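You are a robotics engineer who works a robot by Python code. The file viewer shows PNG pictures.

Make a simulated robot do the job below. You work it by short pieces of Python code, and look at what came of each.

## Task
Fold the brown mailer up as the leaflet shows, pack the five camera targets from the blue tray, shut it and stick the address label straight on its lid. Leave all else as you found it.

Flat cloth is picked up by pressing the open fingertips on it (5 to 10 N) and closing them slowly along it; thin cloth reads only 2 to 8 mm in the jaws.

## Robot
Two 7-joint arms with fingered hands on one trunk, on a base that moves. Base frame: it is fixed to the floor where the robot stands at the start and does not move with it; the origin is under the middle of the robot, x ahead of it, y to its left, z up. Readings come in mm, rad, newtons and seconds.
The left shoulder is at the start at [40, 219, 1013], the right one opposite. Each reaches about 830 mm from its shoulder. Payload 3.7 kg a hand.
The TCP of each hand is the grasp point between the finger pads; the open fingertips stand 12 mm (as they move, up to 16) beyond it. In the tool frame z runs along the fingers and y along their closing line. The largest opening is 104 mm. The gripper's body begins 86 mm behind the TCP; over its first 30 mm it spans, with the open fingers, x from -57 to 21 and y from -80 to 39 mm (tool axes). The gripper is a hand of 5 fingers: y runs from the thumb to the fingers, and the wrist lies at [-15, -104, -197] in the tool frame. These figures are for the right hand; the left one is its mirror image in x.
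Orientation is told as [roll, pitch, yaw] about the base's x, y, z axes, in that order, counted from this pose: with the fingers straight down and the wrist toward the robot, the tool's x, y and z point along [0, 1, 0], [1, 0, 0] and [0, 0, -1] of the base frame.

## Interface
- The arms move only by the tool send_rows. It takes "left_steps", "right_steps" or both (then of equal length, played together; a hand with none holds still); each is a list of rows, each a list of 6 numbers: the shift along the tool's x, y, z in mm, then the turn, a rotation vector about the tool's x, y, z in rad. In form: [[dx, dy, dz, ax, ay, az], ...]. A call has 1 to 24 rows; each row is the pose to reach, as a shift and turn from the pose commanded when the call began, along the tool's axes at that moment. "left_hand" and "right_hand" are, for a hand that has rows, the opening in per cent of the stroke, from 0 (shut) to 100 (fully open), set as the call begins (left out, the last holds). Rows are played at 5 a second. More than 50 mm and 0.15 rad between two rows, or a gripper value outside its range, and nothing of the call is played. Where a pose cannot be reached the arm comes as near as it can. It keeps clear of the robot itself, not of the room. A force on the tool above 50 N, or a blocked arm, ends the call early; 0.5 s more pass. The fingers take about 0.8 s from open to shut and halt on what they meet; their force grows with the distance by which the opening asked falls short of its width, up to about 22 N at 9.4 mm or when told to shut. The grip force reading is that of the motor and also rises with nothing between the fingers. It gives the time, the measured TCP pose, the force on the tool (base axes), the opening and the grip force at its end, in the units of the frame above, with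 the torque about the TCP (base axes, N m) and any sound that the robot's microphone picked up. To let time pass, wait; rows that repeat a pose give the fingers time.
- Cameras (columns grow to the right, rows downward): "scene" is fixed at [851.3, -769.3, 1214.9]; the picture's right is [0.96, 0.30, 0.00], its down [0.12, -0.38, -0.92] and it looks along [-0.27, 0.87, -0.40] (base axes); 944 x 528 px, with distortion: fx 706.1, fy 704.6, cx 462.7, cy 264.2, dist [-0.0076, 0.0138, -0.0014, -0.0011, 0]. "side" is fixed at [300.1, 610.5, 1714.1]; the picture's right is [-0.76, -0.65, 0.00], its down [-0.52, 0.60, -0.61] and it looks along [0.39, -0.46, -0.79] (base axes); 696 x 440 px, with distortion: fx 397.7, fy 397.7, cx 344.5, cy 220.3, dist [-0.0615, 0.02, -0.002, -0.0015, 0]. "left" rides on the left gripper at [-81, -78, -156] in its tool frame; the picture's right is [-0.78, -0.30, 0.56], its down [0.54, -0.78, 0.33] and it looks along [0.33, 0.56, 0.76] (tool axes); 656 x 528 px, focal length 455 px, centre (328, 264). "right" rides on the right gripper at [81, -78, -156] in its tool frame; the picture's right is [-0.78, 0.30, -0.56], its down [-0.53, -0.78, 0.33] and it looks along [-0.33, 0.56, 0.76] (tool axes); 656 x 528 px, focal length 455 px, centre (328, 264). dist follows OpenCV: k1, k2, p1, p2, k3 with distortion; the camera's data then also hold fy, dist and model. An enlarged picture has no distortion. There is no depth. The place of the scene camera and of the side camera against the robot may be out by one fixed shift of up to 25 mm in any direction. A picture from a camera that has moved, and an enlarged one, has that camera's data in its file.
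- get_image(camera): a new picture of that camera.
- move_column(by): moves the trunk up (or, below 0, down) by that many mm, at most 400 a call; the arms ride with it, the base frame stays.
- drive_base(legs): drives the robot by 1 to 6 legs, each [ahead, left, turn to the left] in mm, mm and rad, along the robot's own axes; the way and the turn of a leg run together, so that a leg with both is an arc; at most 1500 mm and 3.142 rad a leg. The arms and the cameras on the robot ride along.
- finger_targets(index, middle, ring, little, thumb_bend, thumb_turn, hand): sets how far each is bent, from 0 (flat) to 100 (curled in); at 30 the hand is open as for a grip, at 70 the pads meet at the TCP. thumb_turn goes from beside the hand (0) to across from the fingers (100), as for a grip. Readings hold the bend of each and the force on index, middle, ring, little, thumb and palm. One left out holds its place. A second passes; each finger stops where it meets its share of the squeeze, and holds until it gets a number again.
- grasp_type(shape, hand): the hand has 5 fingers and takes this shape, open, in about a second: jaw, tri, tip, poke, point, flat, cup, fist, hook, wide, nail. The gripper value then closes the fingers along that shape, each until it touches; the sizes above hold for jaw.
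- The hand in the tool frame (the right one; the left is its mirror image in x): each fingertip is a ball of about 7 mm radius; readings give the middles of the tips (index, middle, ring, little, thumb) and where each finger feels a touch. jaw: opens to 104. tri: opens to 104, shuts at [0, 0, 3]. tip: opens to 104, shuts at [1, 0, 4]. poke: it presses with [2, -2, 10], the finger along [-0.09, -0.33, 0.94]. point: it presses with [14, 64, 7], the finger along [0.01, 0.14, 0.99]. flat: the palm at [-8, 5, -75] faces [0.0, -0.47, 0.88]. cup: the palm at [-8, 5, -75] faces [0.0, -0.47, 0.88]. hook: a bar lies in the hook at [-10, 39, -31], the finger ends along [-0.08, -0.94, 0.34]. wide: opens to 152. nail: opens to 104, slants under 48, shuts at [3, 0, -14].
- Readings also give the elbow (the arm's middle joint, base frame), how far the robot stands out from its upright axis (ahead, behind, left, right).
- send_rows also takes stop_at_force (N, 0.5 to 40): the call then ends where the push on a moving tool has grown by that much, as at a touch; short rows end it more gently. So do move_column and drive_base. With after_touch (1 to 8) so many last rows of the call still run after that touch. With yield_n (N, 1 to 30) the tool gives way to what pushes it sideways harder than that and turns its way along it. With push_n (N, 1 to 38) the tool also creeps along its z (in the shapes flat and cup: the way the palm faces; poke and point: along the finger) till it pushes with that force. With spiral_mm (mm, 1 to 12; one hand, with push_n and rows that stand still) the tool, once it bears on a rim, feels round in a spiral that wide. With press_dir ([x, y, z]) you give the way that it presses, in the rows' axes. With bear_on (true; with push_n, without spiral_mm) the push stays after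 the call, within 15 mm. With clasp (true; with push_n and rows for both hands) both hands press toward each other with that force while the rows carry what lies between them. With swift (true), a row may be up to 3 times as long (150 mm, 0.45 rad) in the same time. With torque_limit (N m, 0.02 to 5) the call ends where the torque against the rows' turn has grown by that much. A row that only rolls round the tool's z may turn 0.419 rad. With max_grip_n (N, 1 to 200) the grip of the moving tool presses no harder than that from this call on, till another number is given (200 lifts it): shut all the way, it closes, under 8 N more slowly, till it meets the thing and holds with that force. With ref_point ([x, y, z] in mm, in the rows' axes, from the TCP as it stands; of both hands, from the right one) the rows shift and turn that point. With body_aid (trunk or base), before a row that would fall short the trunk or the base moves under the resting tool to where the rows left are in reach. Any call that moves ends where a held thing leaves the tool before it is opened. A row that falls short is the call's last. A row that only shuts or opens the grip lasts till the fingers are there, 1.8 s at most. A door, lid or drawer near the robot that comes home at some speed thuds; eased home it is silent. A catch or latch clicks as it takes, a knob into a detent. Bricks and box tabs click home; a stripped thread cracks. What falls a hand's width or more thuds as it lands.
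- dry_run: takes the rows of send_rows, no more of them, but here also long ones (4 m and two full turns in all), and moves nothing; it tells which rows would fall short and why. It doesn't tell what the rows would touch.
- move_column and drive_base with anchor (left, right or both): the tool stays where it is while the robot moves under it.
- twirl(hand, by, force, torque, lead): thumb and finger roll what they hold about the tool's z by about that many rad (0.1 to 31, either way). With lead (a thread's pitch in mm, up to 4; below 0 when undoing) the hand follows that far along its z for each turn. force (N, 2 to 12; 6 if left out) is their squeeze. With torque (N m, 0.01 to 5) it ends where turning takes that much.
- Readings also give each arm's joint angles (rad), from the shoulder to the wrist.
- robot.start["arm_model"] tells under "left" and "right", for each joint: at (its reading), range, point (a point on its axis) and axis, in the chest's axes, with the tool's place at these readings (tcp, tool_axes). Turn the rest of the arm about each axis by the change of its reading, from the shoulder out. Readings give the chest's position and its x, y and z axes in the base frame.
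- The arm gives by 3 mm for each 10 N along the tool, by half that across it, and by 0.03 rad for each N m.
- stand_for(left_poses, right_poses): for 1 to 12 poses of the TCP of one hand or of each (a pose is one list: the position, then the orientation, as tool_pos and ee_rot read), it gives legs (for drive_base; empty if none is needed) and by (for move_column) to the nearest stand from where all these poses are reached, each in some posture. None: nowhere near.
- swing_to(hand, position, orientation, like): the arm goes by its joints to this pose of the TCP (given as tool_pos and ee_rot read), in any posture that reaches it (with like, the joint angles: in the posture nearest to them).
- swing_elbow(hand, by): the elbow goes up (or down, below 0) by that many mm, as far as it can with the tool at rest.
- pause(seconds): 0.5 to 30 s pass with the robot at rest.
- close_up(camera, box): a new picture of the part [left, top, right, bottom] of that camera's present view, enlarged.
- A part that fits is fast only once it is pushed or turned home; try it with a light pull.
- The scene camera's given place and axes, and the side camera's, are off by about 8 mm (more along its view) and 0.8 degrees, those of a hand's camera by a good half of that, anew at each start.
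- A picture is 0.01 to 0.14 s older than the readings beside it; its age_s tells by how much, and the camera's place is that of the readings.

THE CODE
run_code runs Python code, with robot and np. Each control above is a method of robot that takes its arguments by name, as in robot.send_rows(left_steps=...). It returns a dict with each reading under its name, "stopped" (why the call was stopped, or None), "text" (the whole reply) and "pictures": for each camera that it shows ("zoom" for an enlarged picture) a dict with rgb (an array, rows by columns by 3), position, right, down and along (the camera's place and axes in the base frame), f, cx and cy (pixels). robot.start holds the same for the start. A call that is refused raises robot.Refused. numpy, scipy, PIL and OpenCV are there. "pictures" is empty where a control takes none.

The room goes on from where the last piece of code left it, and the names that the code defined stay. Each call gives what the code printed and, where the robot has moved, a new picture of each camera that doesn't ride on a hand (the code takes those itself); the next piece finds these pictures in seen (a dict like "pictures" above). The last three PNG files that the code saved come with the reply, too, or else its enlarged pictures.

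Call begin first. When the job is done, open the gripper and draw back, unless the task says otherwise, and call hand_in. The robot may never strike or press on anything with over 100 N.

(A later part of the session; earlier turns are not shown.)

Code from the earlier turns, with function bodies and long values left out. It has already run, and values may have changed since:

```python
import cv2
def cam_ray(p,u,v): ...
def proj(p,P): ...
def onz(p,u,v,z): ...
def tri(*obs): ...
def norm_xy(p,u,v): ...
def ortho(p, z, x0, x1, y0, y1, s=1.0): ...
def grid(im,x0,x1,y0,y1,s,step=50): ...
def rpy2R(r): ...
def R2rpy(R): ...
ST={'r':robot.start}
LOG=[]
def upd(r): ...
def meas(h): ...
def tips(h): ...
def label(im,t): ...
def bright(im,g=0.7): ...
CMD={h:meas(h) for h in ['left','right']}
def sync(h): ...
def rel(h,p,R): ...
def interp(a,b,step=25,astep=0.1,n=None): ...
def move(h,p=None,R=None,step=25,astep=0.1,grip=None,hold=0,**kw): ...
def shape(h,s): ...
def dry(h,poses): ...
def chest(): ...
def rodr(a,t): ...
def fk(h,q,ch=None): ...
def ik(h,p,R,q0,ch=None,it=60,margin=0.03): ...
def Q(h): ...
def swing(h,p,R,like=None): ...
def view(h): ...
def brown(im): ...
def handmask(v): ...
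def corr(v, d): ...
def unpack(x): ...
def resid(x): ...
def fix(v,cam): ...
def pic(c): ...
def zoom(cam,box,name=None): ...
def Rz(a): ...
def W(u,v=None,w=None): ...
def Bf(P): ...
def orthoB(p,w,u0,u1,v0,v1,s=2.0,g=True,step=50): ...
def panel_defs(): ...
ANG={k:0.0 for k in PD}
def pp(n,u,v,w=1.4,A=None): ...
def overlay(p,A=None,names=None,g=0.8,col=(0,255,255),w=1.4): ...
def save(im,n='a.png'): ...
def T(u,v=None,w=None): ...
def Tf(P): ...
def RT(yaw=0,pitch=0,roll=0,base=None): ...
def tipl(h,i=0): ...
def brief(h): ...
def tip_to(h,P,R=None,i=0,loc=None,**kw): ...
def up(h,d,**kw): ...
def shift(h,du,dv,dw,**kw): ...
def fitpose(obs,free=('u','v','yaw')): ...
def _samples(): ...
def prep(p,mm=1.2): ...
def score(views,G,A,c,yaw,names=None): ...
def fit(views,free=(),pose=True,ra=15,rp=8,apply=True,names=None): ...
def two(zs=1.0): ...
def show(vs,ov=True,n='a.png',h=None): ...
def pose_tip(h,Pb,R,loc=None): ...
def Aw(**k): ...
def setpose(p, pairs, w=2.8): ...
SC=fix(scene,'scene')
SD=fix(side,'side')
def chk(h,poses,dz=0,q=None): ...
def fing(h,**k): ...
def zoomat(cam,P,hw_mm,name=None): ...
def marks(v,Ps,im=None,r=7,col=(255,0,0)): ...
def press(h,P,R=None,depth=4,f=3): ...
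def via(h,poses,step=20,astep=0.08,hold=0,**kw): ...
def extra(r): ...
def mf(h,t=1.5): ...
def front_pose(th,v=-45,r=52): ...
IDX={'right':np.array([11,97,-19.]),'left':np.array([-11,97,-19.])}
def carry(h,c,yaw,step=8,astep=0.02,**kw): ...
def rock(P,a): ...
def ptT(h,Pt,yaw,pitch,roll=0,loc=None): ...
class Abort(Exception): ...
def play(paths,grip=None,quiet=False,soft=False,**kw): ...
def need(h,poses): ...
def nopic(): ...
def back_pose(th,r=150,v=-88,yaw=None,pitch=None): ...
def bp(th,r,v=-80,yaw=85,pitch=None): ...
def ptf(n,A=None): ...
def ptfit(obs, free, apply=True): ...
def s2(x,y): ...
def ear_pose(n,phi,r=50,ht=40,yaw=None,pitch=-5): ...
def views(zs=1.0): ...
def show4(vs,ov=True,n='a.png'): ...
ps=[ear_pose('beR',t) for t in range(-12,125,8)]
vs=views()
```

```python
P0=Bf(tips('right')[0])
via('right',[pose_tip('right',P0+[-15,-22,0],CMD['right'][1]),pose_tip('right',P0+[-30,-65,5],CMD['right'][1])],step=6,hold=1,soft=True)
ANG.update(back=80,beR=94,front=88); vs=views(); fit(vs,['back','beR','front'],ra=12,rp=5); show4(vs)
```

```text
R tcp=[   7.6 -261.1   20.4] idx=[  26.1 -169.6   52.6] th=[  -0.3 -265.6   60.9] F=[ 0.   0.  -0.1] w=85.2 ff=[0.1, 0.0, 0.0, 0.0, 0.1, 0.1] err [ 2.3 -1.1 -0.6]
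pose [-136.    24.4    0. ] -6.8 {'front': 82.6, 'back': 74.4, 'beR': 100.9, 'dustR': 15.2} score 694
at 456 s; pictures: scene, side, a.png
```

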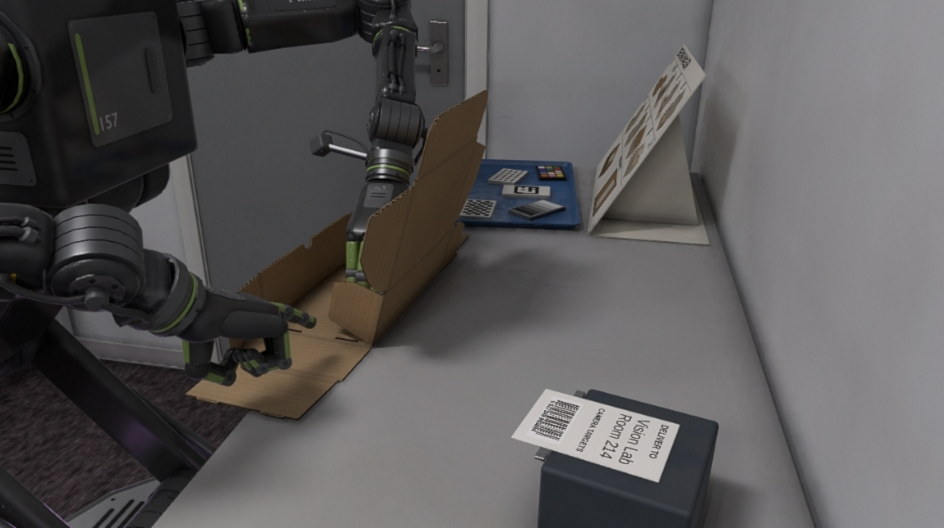

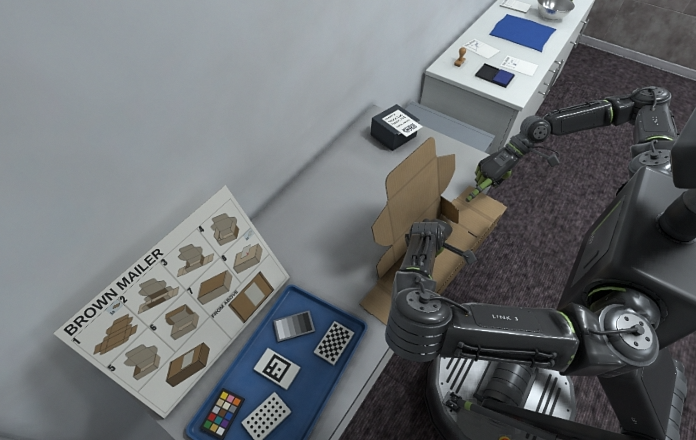

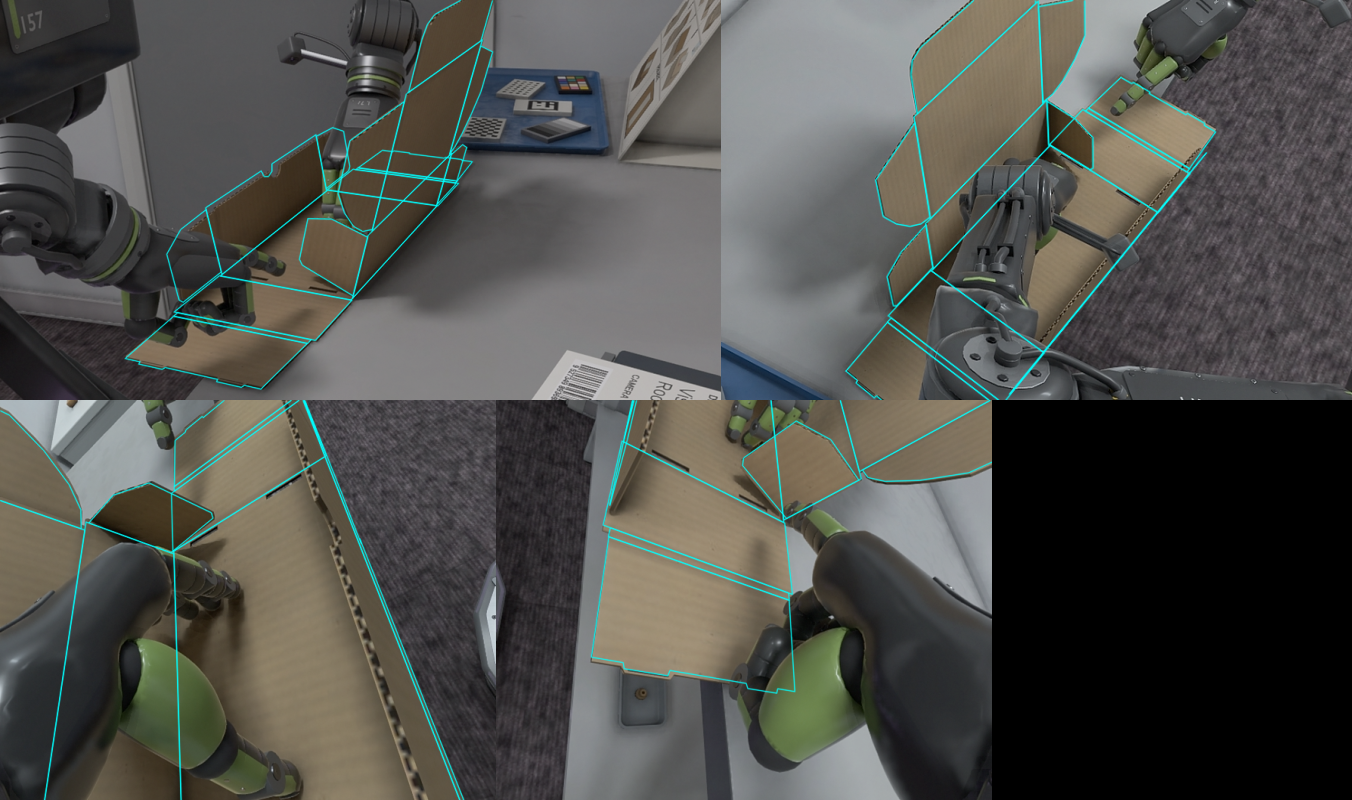

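```python
ANG['front']=88; fit(vs,['front'],ra=4,pose=False,names=['front','feR','feL'])
up('left',-3,step=1.5,hold=2)
ANG['feR']=0
ps=[pose_tip('right',(0,-215,60),RT(72,-5)),pose_tip('right',(-88,-218,55),RT(75,-5)),pose_tip('right',(-96,-195,45),RT(75,-5)),ear_pose('feR',-14,yaw=75)]
ps2=[ear_pose('feR',t,yaw=np.interp(t,[0,60,125],[75,85,97])) for t in range(-8,60,8)]
chk('right',ps+ps2[::4]); need('right',ps+ps2)
via('right',ps,step=12,quiet=True); via('right',ps2,step=6,hold=1,soft=True)
ANG['feR']=52; vs=views(); fit(vs,['feR','front'],ra=12,rp=10); show4(vs)
```

```text
pose [-136.    24.4    0. ] -6.8 {'front': 82.7, 'back': 74.4, 'beR': 100.9, 'dustR': 15.2} score 122
L tcp=[ 9.7 14.1 12.4] idx=[ 13.8 -43.7  11.1] th=[-0.2 72.6 10.6] F=[-1.5  2.  19.1] w=92.6 ff=[0.1, 9.3, 0.0, 0.0, 10.6, 0.0] err [1.5 0.  9.2]
 q [ 0.96  1.62 -1.32  2.12  2.02 -0.71 -0.97] err 0.1 0.0 elbow [-476. -521.  317.] wrist [-228. -396.  220.]
 q [ 0.9   1.83 -1.44  2.33  2.09 -0.59 -1.16] err 0.0 0.0 elbow [-531. -515.  357.] wrist [-305. -392.  215.]
 q [ 0.84  1.79 -1.43  2.39  1.93 -0.51 -1.02] err 0.1 0.0 elbow [-518. -517.  350.] wrist [-310. -368.  205.]
 q [ 0.78  1.68 -1.38  2.44  1.62 -0.48 -0.67] err 0.0 0.0 elbow [-491. -521.  329.] wrist [-307. -332.  198.]
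 q [ 0.79  1.68 -1.38  2.43  1.65 -0.49 -0.7 ] err 0.2 0.0 elbow [-490. -521.  328.] wrist [-303. -335.  199.]
 q [ 0.84  1.58 -1.31  2.3   1.81 -0.62 -0.84] err 0.1 0.0 elbow [-468. -521.  309.] wrist [-260. -343.  203.]
 q [ 0.89  1.44 -1.26  2.18  1.86 -0.77 -0.89] err 0.0 0.0 elbow [-433. -515.  283.] wrist [-215. -334.  206.]
R tcp=[ -41.2 -244.3   18.3] idx=[ -45.7 -150.8   51.9] th=[ -47.9 -251.2   58.7] F=[-6.2 -3.6  2.8] w=84.9 ff=[7.3, 0.0, 0.0, 0.0, 0.1, 0.1] err [-2.4 -0.8 -0. ]
pose [-132.8   23.2    0. ] -5.5 {'front': 83.3, 'back': 74.4, 'feR': 28.5, 'beR': 100.9, 'dustR': 15.2} score 688
at 470 s; pictures: scene, side, a.png
```

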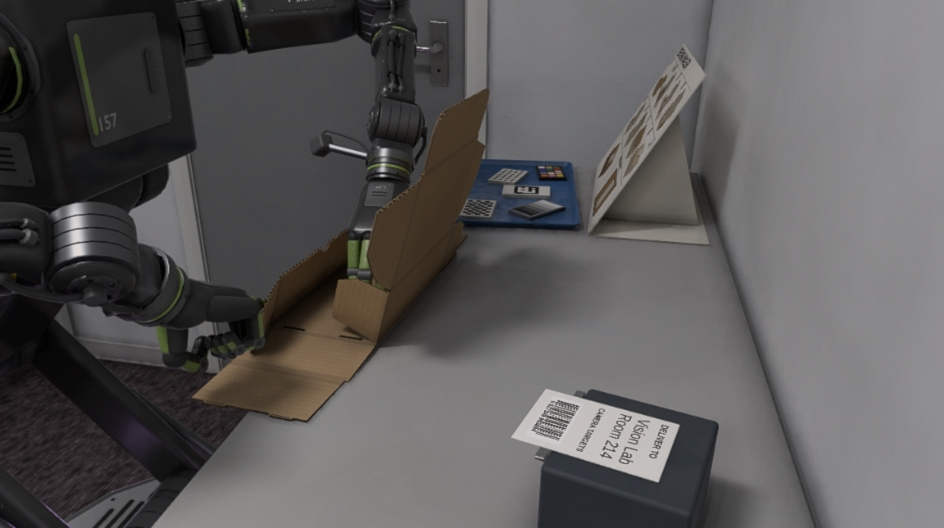

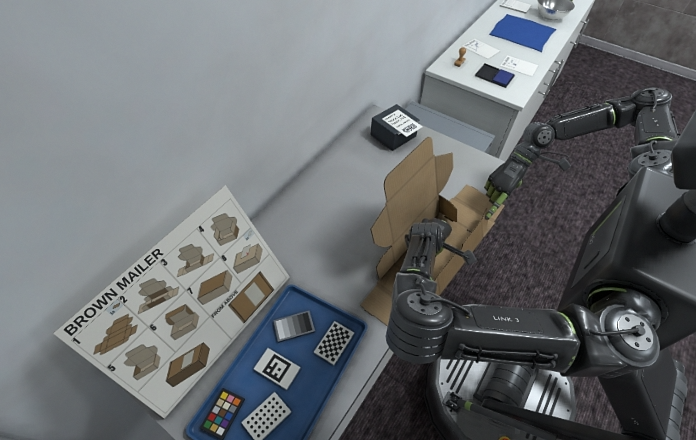

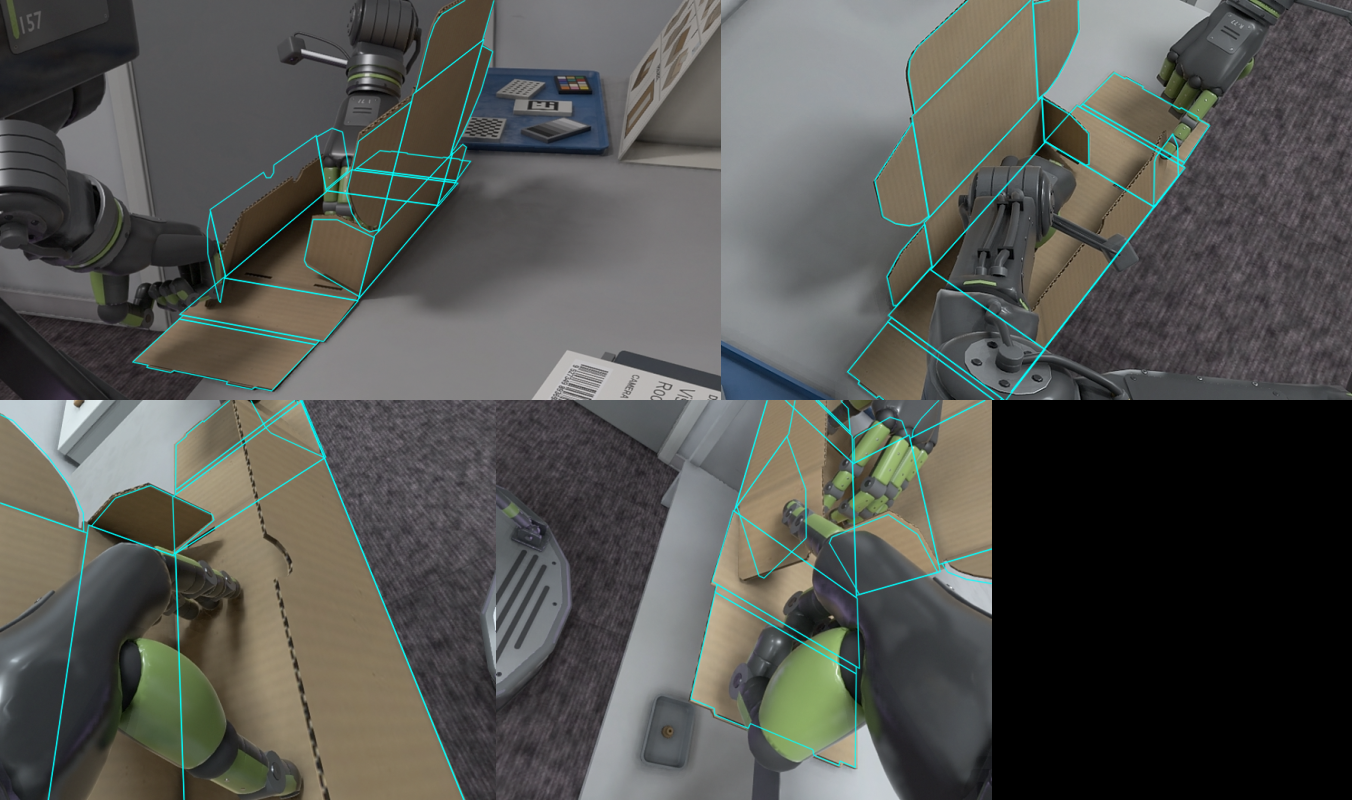

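```python
via('right',[ear_pose('feR',t,yaw=np.interp(t,[0,60,125],[75,85,97])) for t in range(48,-20,-8)],step=6,hold=1,soft=True)
ANG.update(feR=5,front=92); vs=views(); fit(vs,['front','feR'],ra=12,rp=5); show4(vs)
```

```text
R tcp=[-112.2 -254.8   10.4] idx=[-100.6 -161.    43.3] th=[-119.7 -259.9   50.9] F=[-0.3  0.1  0.7] w=85.9 ff=[0.0, 0.1, 0.0, 0.0, 0.0, 0.0] err [ 0.1 -2.1 -0.7]
pose [-132.9   23.3    0. ] -5.6 {'front': 93.8, 'back': 74.4, 'feR': 0.5, 'beR': 100.9, 'dustR': 15.2} score 730
at 478 s; pictures: scene, side, a.png
```

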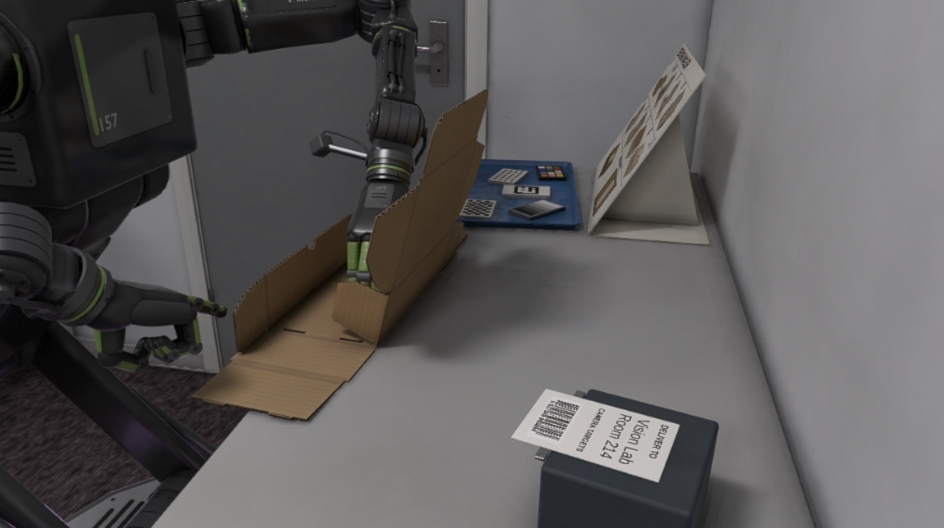

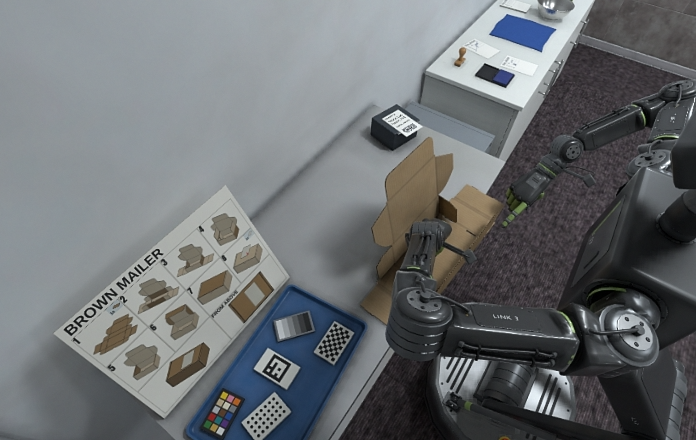

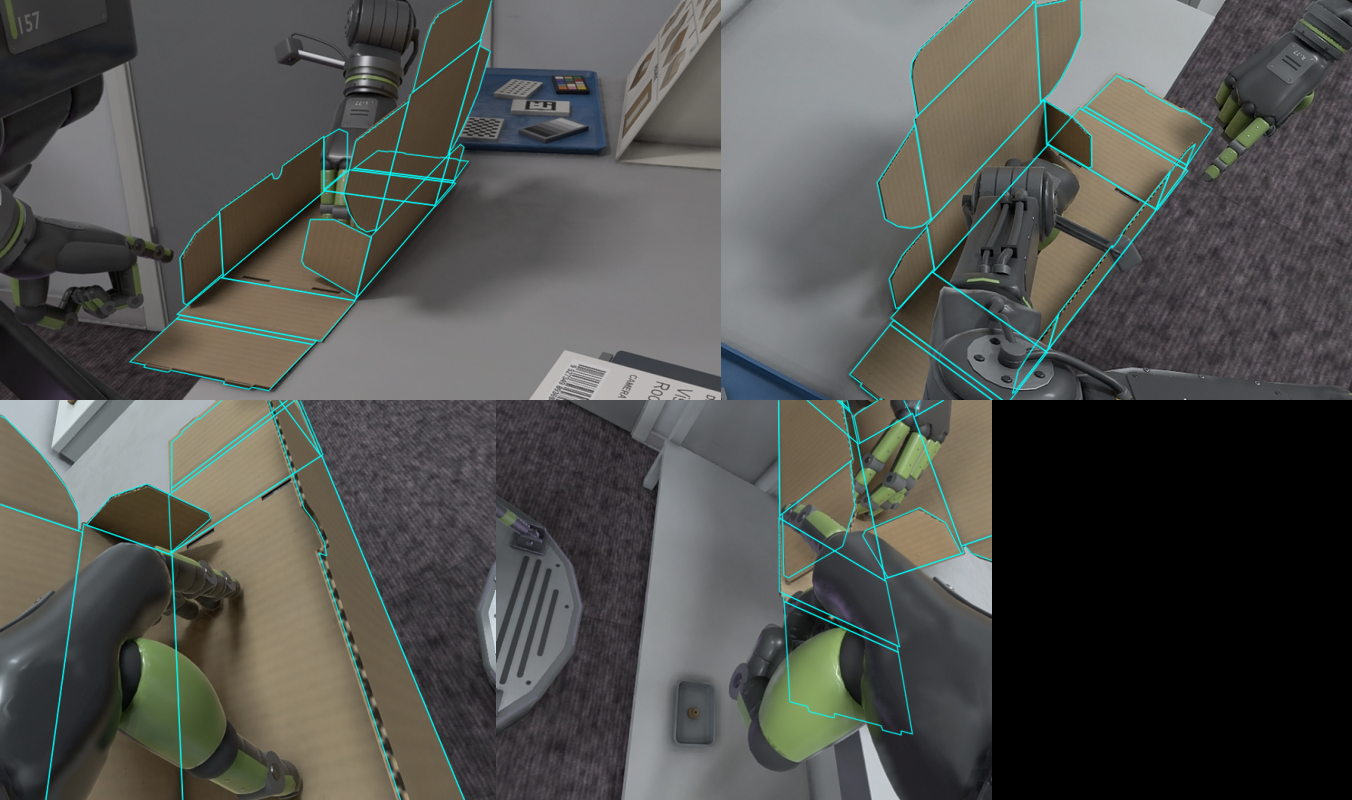

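```python
def fe_pose(n,t,r=54,ht=13): return ear_pose(n,t,r=r,ht=ht,yaw=np.interp(t,[0,60,125],[76,85,97]),pitch=8)
ANG['front']=91
ps=[fe_pose('feR',t) for t in range(-20,62,6)]
chk('right',ps[::5]); need('right',ps)
via('right',ps[:1],step=8,quiet=True); via('right',ps[1:],step=6,hold=1,soft=True,stop_at_force=5)
ANG['feR']=50; vs=views(); fit(vs,['feR','front'],ra=14,rp=6); show4(vs)
```

```text
q [ 0.85  1.54 -1.28  2.46  1.39 -0.84 -0.35] err 0.1 0.0 elbow [-457. -521.  299.] wrist [-280. -300.  219.]
 q [ 0.88  1.48 -1.25  2.35  1.49 -0.88 -0.47] err 0.0 0.0 elbow [-443. -519.  289.] wrist [-249. -310.  219.]
 q [ 0.92  1.36 -1.23  2.21  1.57 -0.98 -0.59] err 0.0 0.0 elbow [-412. -511.  269.] wrist [-207. -307.  218.]
R tcp=[ -28.3 -250.8    7.3] idx=[ -37.  -150.3   19.1] th=[ -34.2 -247.6   48.3] F=[-0.4 -1.  -0.6] w=87.1 ff=[1.0, 0.0, 0.1, 0.0, 0.0, 0.0] err [ 0.1 -2.9 -1.1]
pose [-132.7   23.2    0. ] -5.5 {'front': 88.8, 'back': 74.4, 'feR': 61.6, 'beR': 100.9, 'dustR': 15.2} score 690
at 488 s; pictures: scene, side, a.png
```

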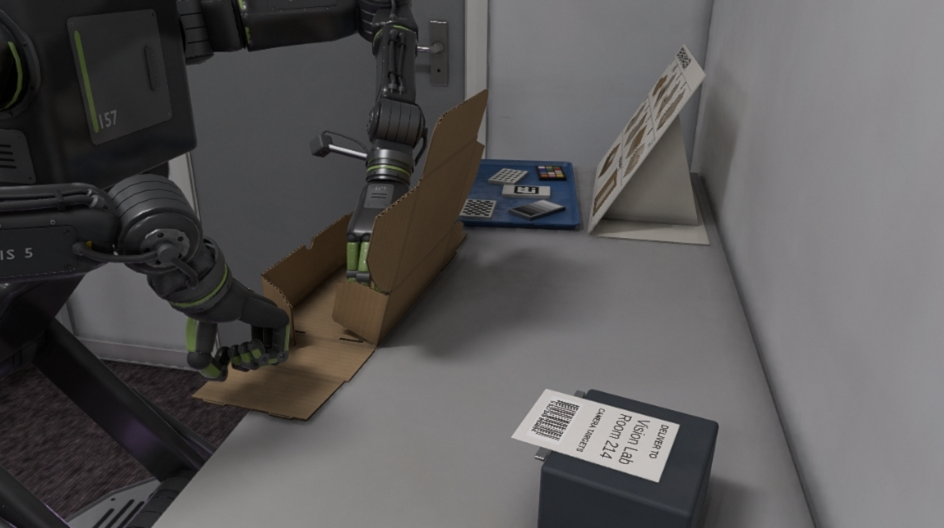

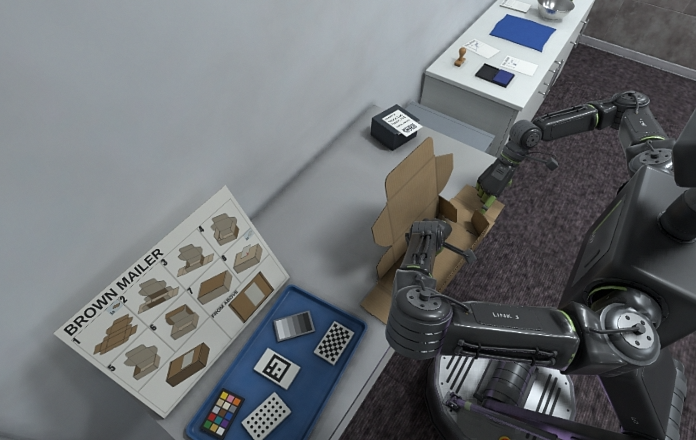

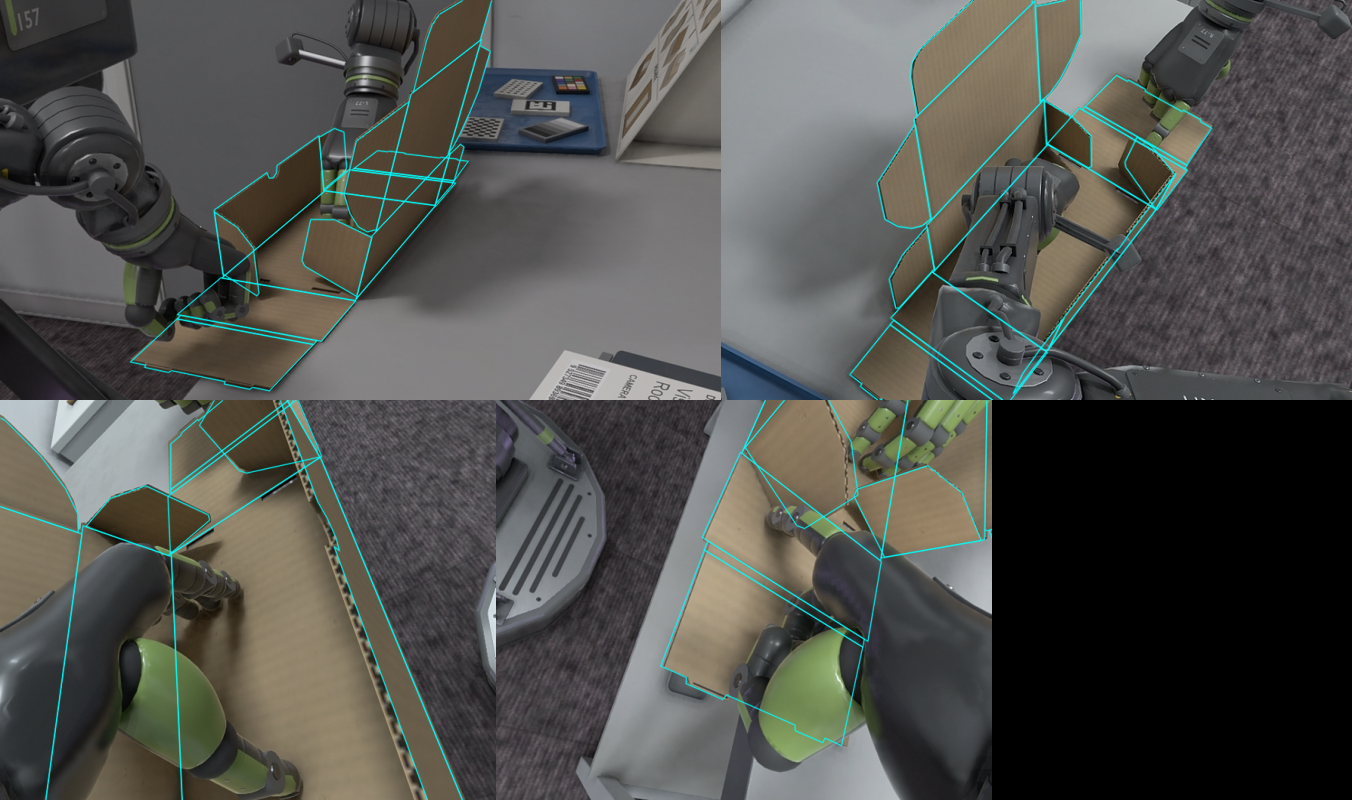

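```python
ANG['front']=89
def fe_pose(n,t,r=52,ht=16): return ear_pose(n,t,r=r,ht=ht,yaw=np.interp(t,[0,60,125],[76,85,92]),pitch=8)
via('right',[fe_pose('feR',t) for t in range(62,117,6)],step=6,hold=1,soft=True,stop_at_force=5)
ANG['feR']=116; vs=views(); fit(vs,['feR','front'],ra=10,rp=4); show4(vs)
```

```text
R tcp=[  -8.8 -197.3   10.9] idx=[-25.9 -93.6  27.6] th=[ -14.9 -194.8   51.9] F=[ 0.2 -0.1  0.1] w=90.3 ff=[0.8, 0.0, 0.0, 0.0, 0.0, 0.0] err [-0.4 -1.1 -2.1]
pose [-133.5   23.2    0. ] -5.3 {'front': 84.1, 'back': 74.4, 'feR': 120.1, 'beR': 100.9, 'dustR': 15.2} score 677
at 496 s; pictures: scene, side, a.png
```

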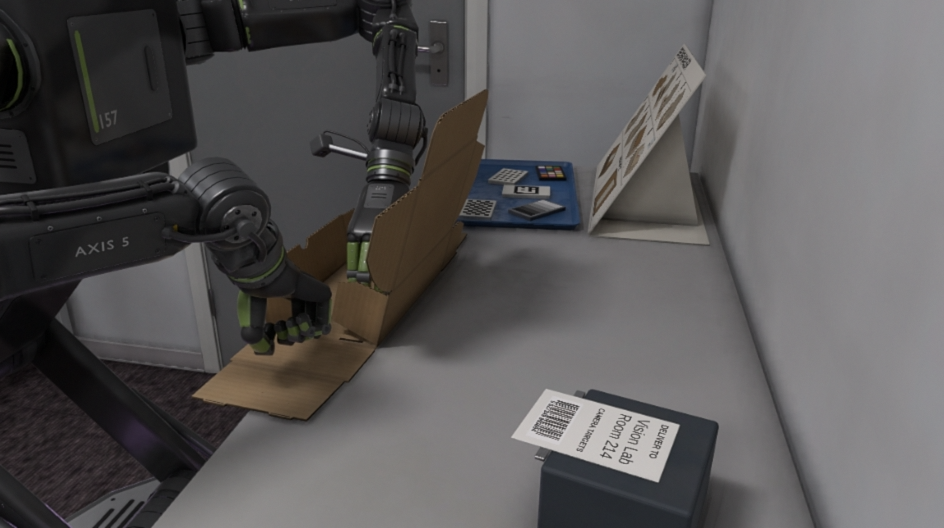

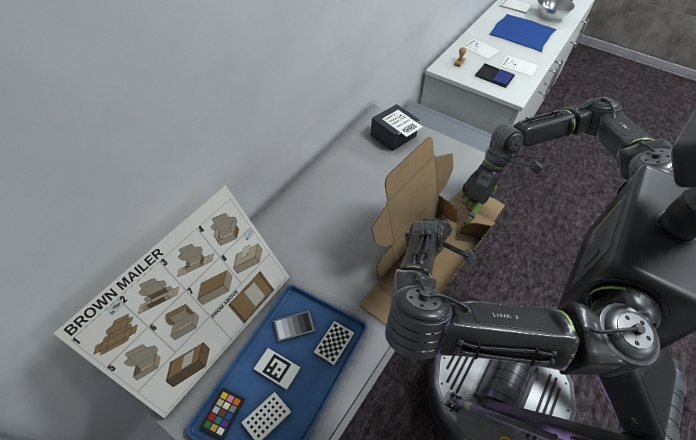

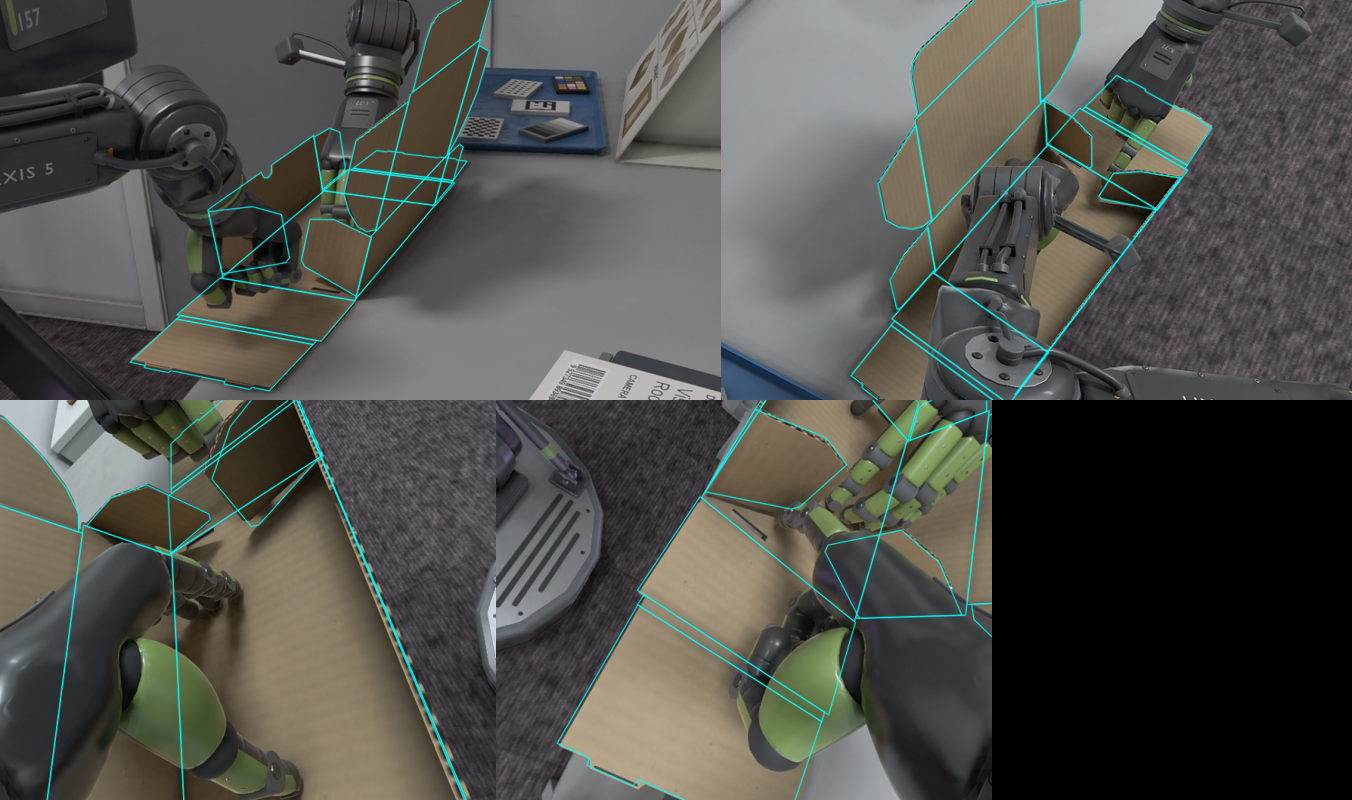

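```python
ANG['front']=89
via('right',[fe_pose('feR',t) for t in [118,119]],step=6,hold=1,soft=True,quiet=True)
via('right',[fe_pose('feR',t) for t in range(112,70,-6)]+[pose_tip('right',(-25,-175,50),RT(85,5))],step=8,hold=1,soft=True)
ANG['feR']=92; vs=views(); fit(vs,['feR','front','beR'],ra=10,rp=4); show4(vs)
```

```text
R tcp=[ -22.5 -275.    38.8] idx=[ -27.  -176.3   53.6] th=[ -28.5 -274.1   79.9] F=[ 0.   0.2 -0.4] w=85.1 ff=[0.1, 0.0, 0.1, 0.0, 0.0, 0.0] err [ 0.1 -1.2 -0.7]
pose [-132.8   22.8    0. ] -5.5 {'front': 83.0, 'back': 74.4, 'feR': 91.6, 'beR': 101.6, 'dustR': 15.2} score 751
at 504 s; pictures: scene, side, a.png
```

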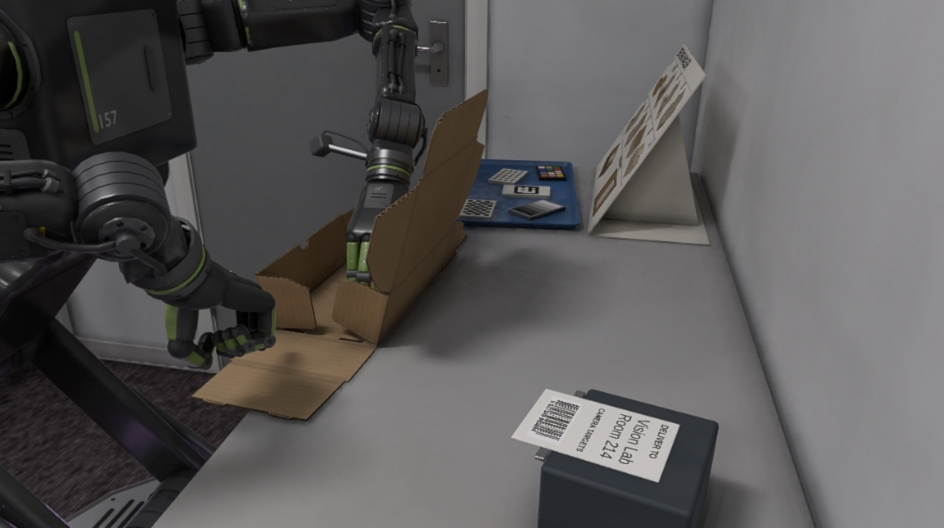

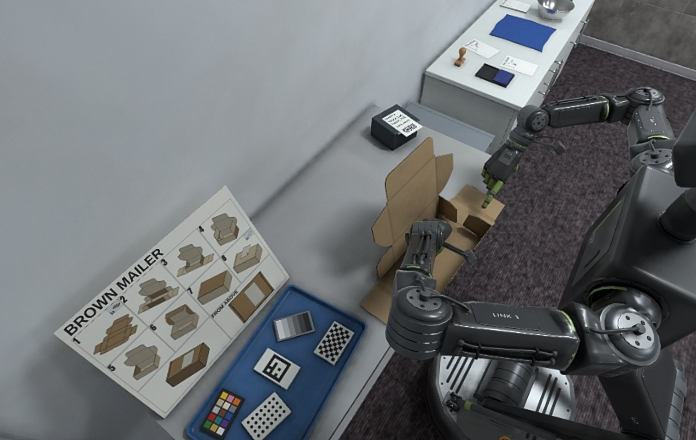

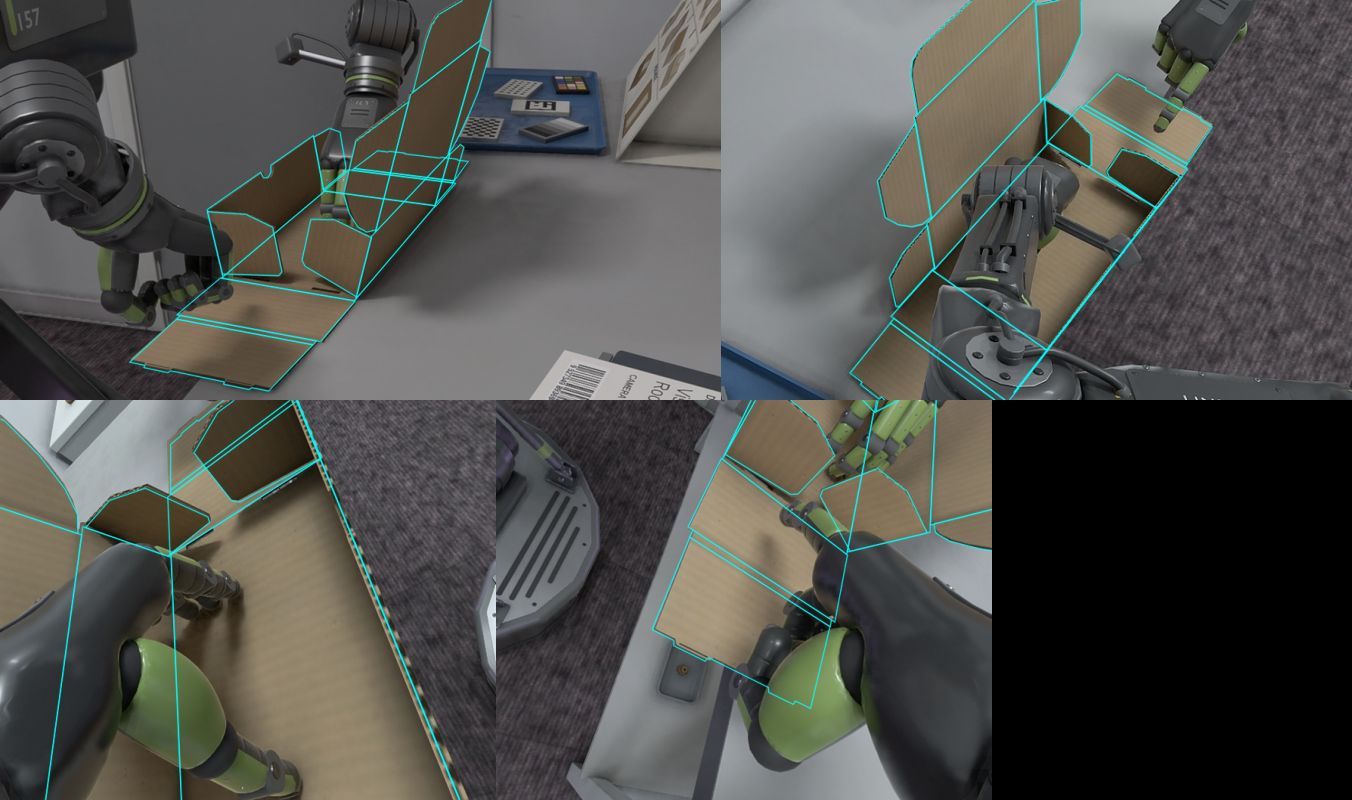

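```python
def stick(h):
    shape(h,'poke'); fing(h,index=0); r=upd(robot.pause(seconds=4.5)); print(r[h+'_bend'],r[h+'_fingertips'][0])
up('left',20,step=5,quiet=True); up('left',100,step=15,quiet=True)
ps=[(W(-15,200,140),RT(-80,-2)),(W(-10,300,120),RT(-75,0))]
need('left',ps); via('left',ps,quiet=True); stick('left')
ps=[(W(-15,-250,130),RT(85,0))]; need('right',ps); via('right',ps,quiet=True)
shape('right','jaw'); move('right',grip=100,hold=3,quiet=True)
ps=[(W(-2,-12,125),RT(88,-2)),(W(-2,-12,25),RT(88,-2))]; chk('right',ps); need('right',ps)
via('right',ps[:1],quiet=True)
vs=views(); fit(vs,['back','front','feL','beL'],ra=6,rp=4)
move('right',W(-2,-12,60),RT(88,-2),step=15,quiet=True); move('right',W(-2,-12,25),step=8,quiet=True)
press('right',W(-2,-12,5),depth=7); show4(views())
```

```text
[56.0, 93.0, 95.0, 95.0, 100.0, 98.0] [-5.1, 16.5, 7.0]
 q [ 1.24  0.62 -1.19  2.02  1.48 -1.18 -0.11] err 0.0 0.0 elbow [-222. -371.  240.] wrist [-136. -101.  318.]
 q [ 1.06  0.63 -1.29  1.96  1.31 -1.02 -0.21] err 0.0 0.0 elbow [-244. -373.  193.] wrist [-136. -101.  219.]
pose [-132.8   22.3    0. ] -5.3 {'front': 83.0, 'back': 74.8, 'feL': 0.1, 'beL': -1.0, 'feR': 91.6, 'beR': 101.6, 'dustR': 15.2} score 798
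STOPPED stopped in row 10 (right hand): the force on the tool changed by as mu
R tcp=[ -4.7 -11.9  13.1] idx=[-9.1 45.5 11.5] th=[ -6.9 -71.1  10.2] F=[-0.4 -3.3 14.2] w=94.4 ff=[0.1, 6.6, 0.1, 0.1, 7.7, 0.0] err [-0.2  0.2  6.6]
at 537 s; pictures: scene, side, a.png
```

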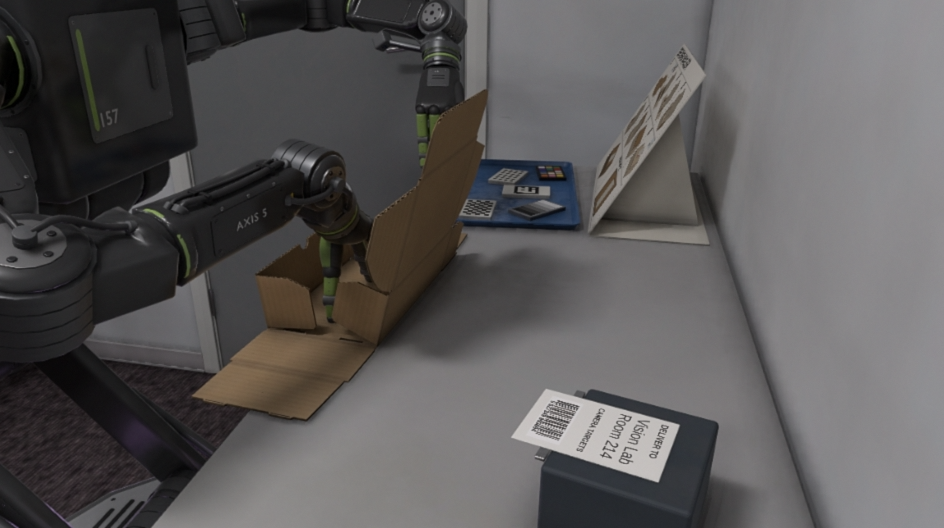

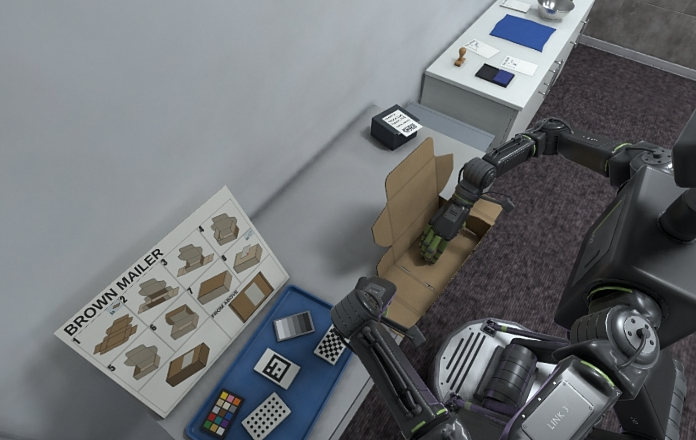

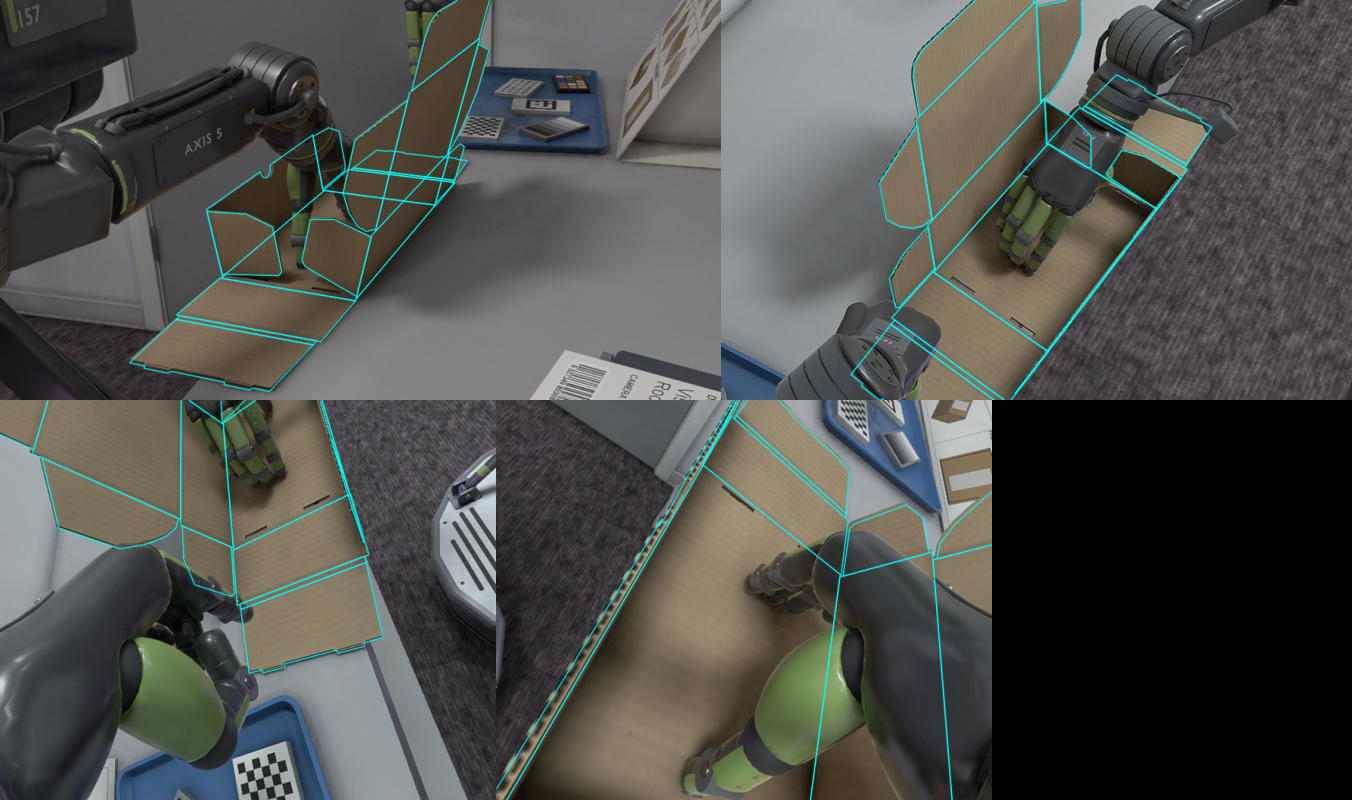

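```python
r=upd(robot.pause(seconds=0.5)); print(r['left_bend'])
def stretch(h):
    for k_ in range(8):
        fing(h,index=0); r=upd(robot.pause(seconds=1.5)); print(r[h+'_bend'],r[h+'_fingertips'][0])
        if r[h+'_bend'][0]<=2: break
stretch('left')
def stick(h): shape(h,'poke'); stretch(h)
P=tips('left')[0]; v1=zoomat('scene',P,90); v2=pic('left')
save(np.hstack([marks(v1,[P,meas('left')[0]+meas('left')[1]@IDX['left']])[:523],marks(v2,[P,meas('left')[0]+meas('left')[1]@IDX['left']])[:523]]))
```

```text
[41.0, 93.0, 95.0, 95.0, 100.0, 98.0]
[41.0, 93.0, 95.0, 95.0, 100.0, 98.0] [-5.6, 38.8, 7.8]
[40.0, 93.0, 95.0, 95.0, 100.0, 98.0] [-6.8, 39.9, 6.3]
[40.0, 93.0, 95.0, 95.0, 100.0, 98.0] [-6.8, 39.9, 6.3]
[39.0, 93.0, 95.0, 95.0, 100.0, 98.0] [-6.4, 40.8, 7.1]
[38.0, 93.0, 95.0, 95.0, 100.0, 98.0] [-6.9, 42.8, 7.0]
[31.0, 93.0, 95.0, 95.0, 100.0, 98.0] [-7.4, 57.0, 3.7]
[31.0, 93.0, 95.0, 95.0, 100.0, 98.0] [-7.6, 55.8, 4.3]
[31.0, 93.0, 95.0, 95.0, 100.0, 98.0] [-8.9, 55.8, 3.2]
at 564 s; pictures: scene, side, a.png
```

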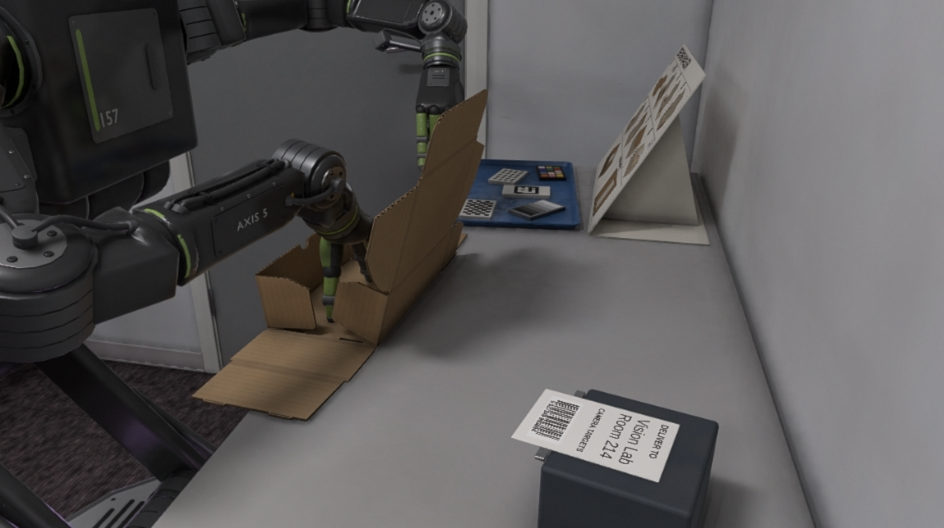

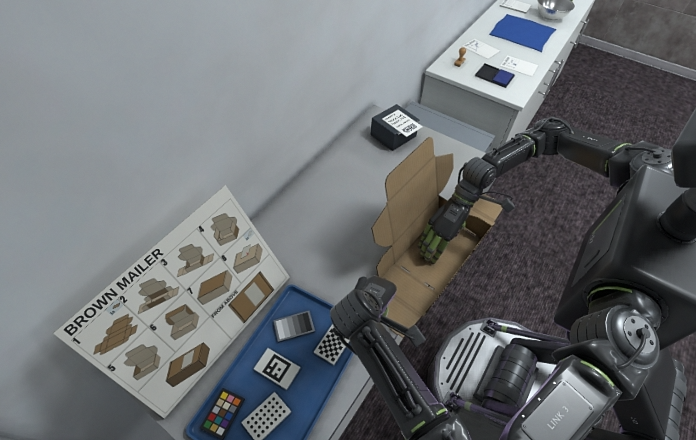

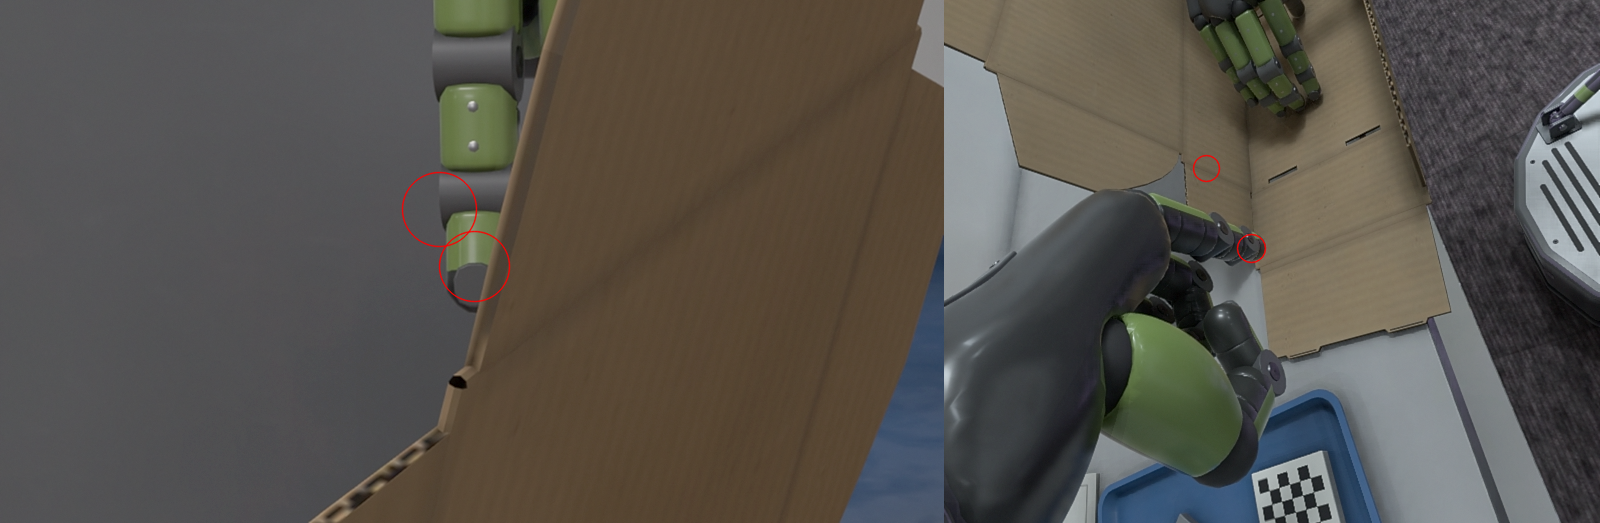

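```python
move('left',hold=1,max_grip_n=200,quiet=True)
for v_ in (8,4,0,0):
    r=fing('left',index=v_); print(r['left_bend'],r['left_finger forces'],r['left_shape'],r['time_s'])
    r=upd(robot.pause(seconds=2)); print(r['left_bend'],r['left_fingertips'][0])
nopic()
```

```text
[9.0, 93.0, 95.0, 95.0, 100.0, 98.0] [0.0, 0.1, 0.0, 0.0, 0.0, 0.0] fingers 568.2
[8.0, 93.0, 95.0, 95.0, 100.0, 98.0] [-10.1, 88.3, -15.3]
[4.0, 93.0, 95.0, 95.0, 100.0, 98.0] [0.0, 0.0, 0.0, 0.0, 0.0, 0.0] fingers 571.6
[1.0, 93.0, 95.0, 95.0, 100.0, 98.0] [-10.6, 94.3, -21.0]
[0.0, 93.0, 95.0, 95.0, 100.0, 98.0] [0.1, 0.0, 0.0, 0.0, 0.0, 0.0] fingers 574.9
[0.0, 93.0, 95.0, 95.0, 100.0, 98.0] [-12.2, 98.3, -26.6]
[0.0, 93.0, 95.0, 95.0, 100.0, 98.0] [0.1, 0.0, 0.0, 0.0, 0.0, 0.0] fingers 578.3
[0.0, 93.0, 95.0, 95.0, 100.0, 98.0] [-12.2, 98.3, -26.6]
at 581 s; pictures: scene, side, n.png
```

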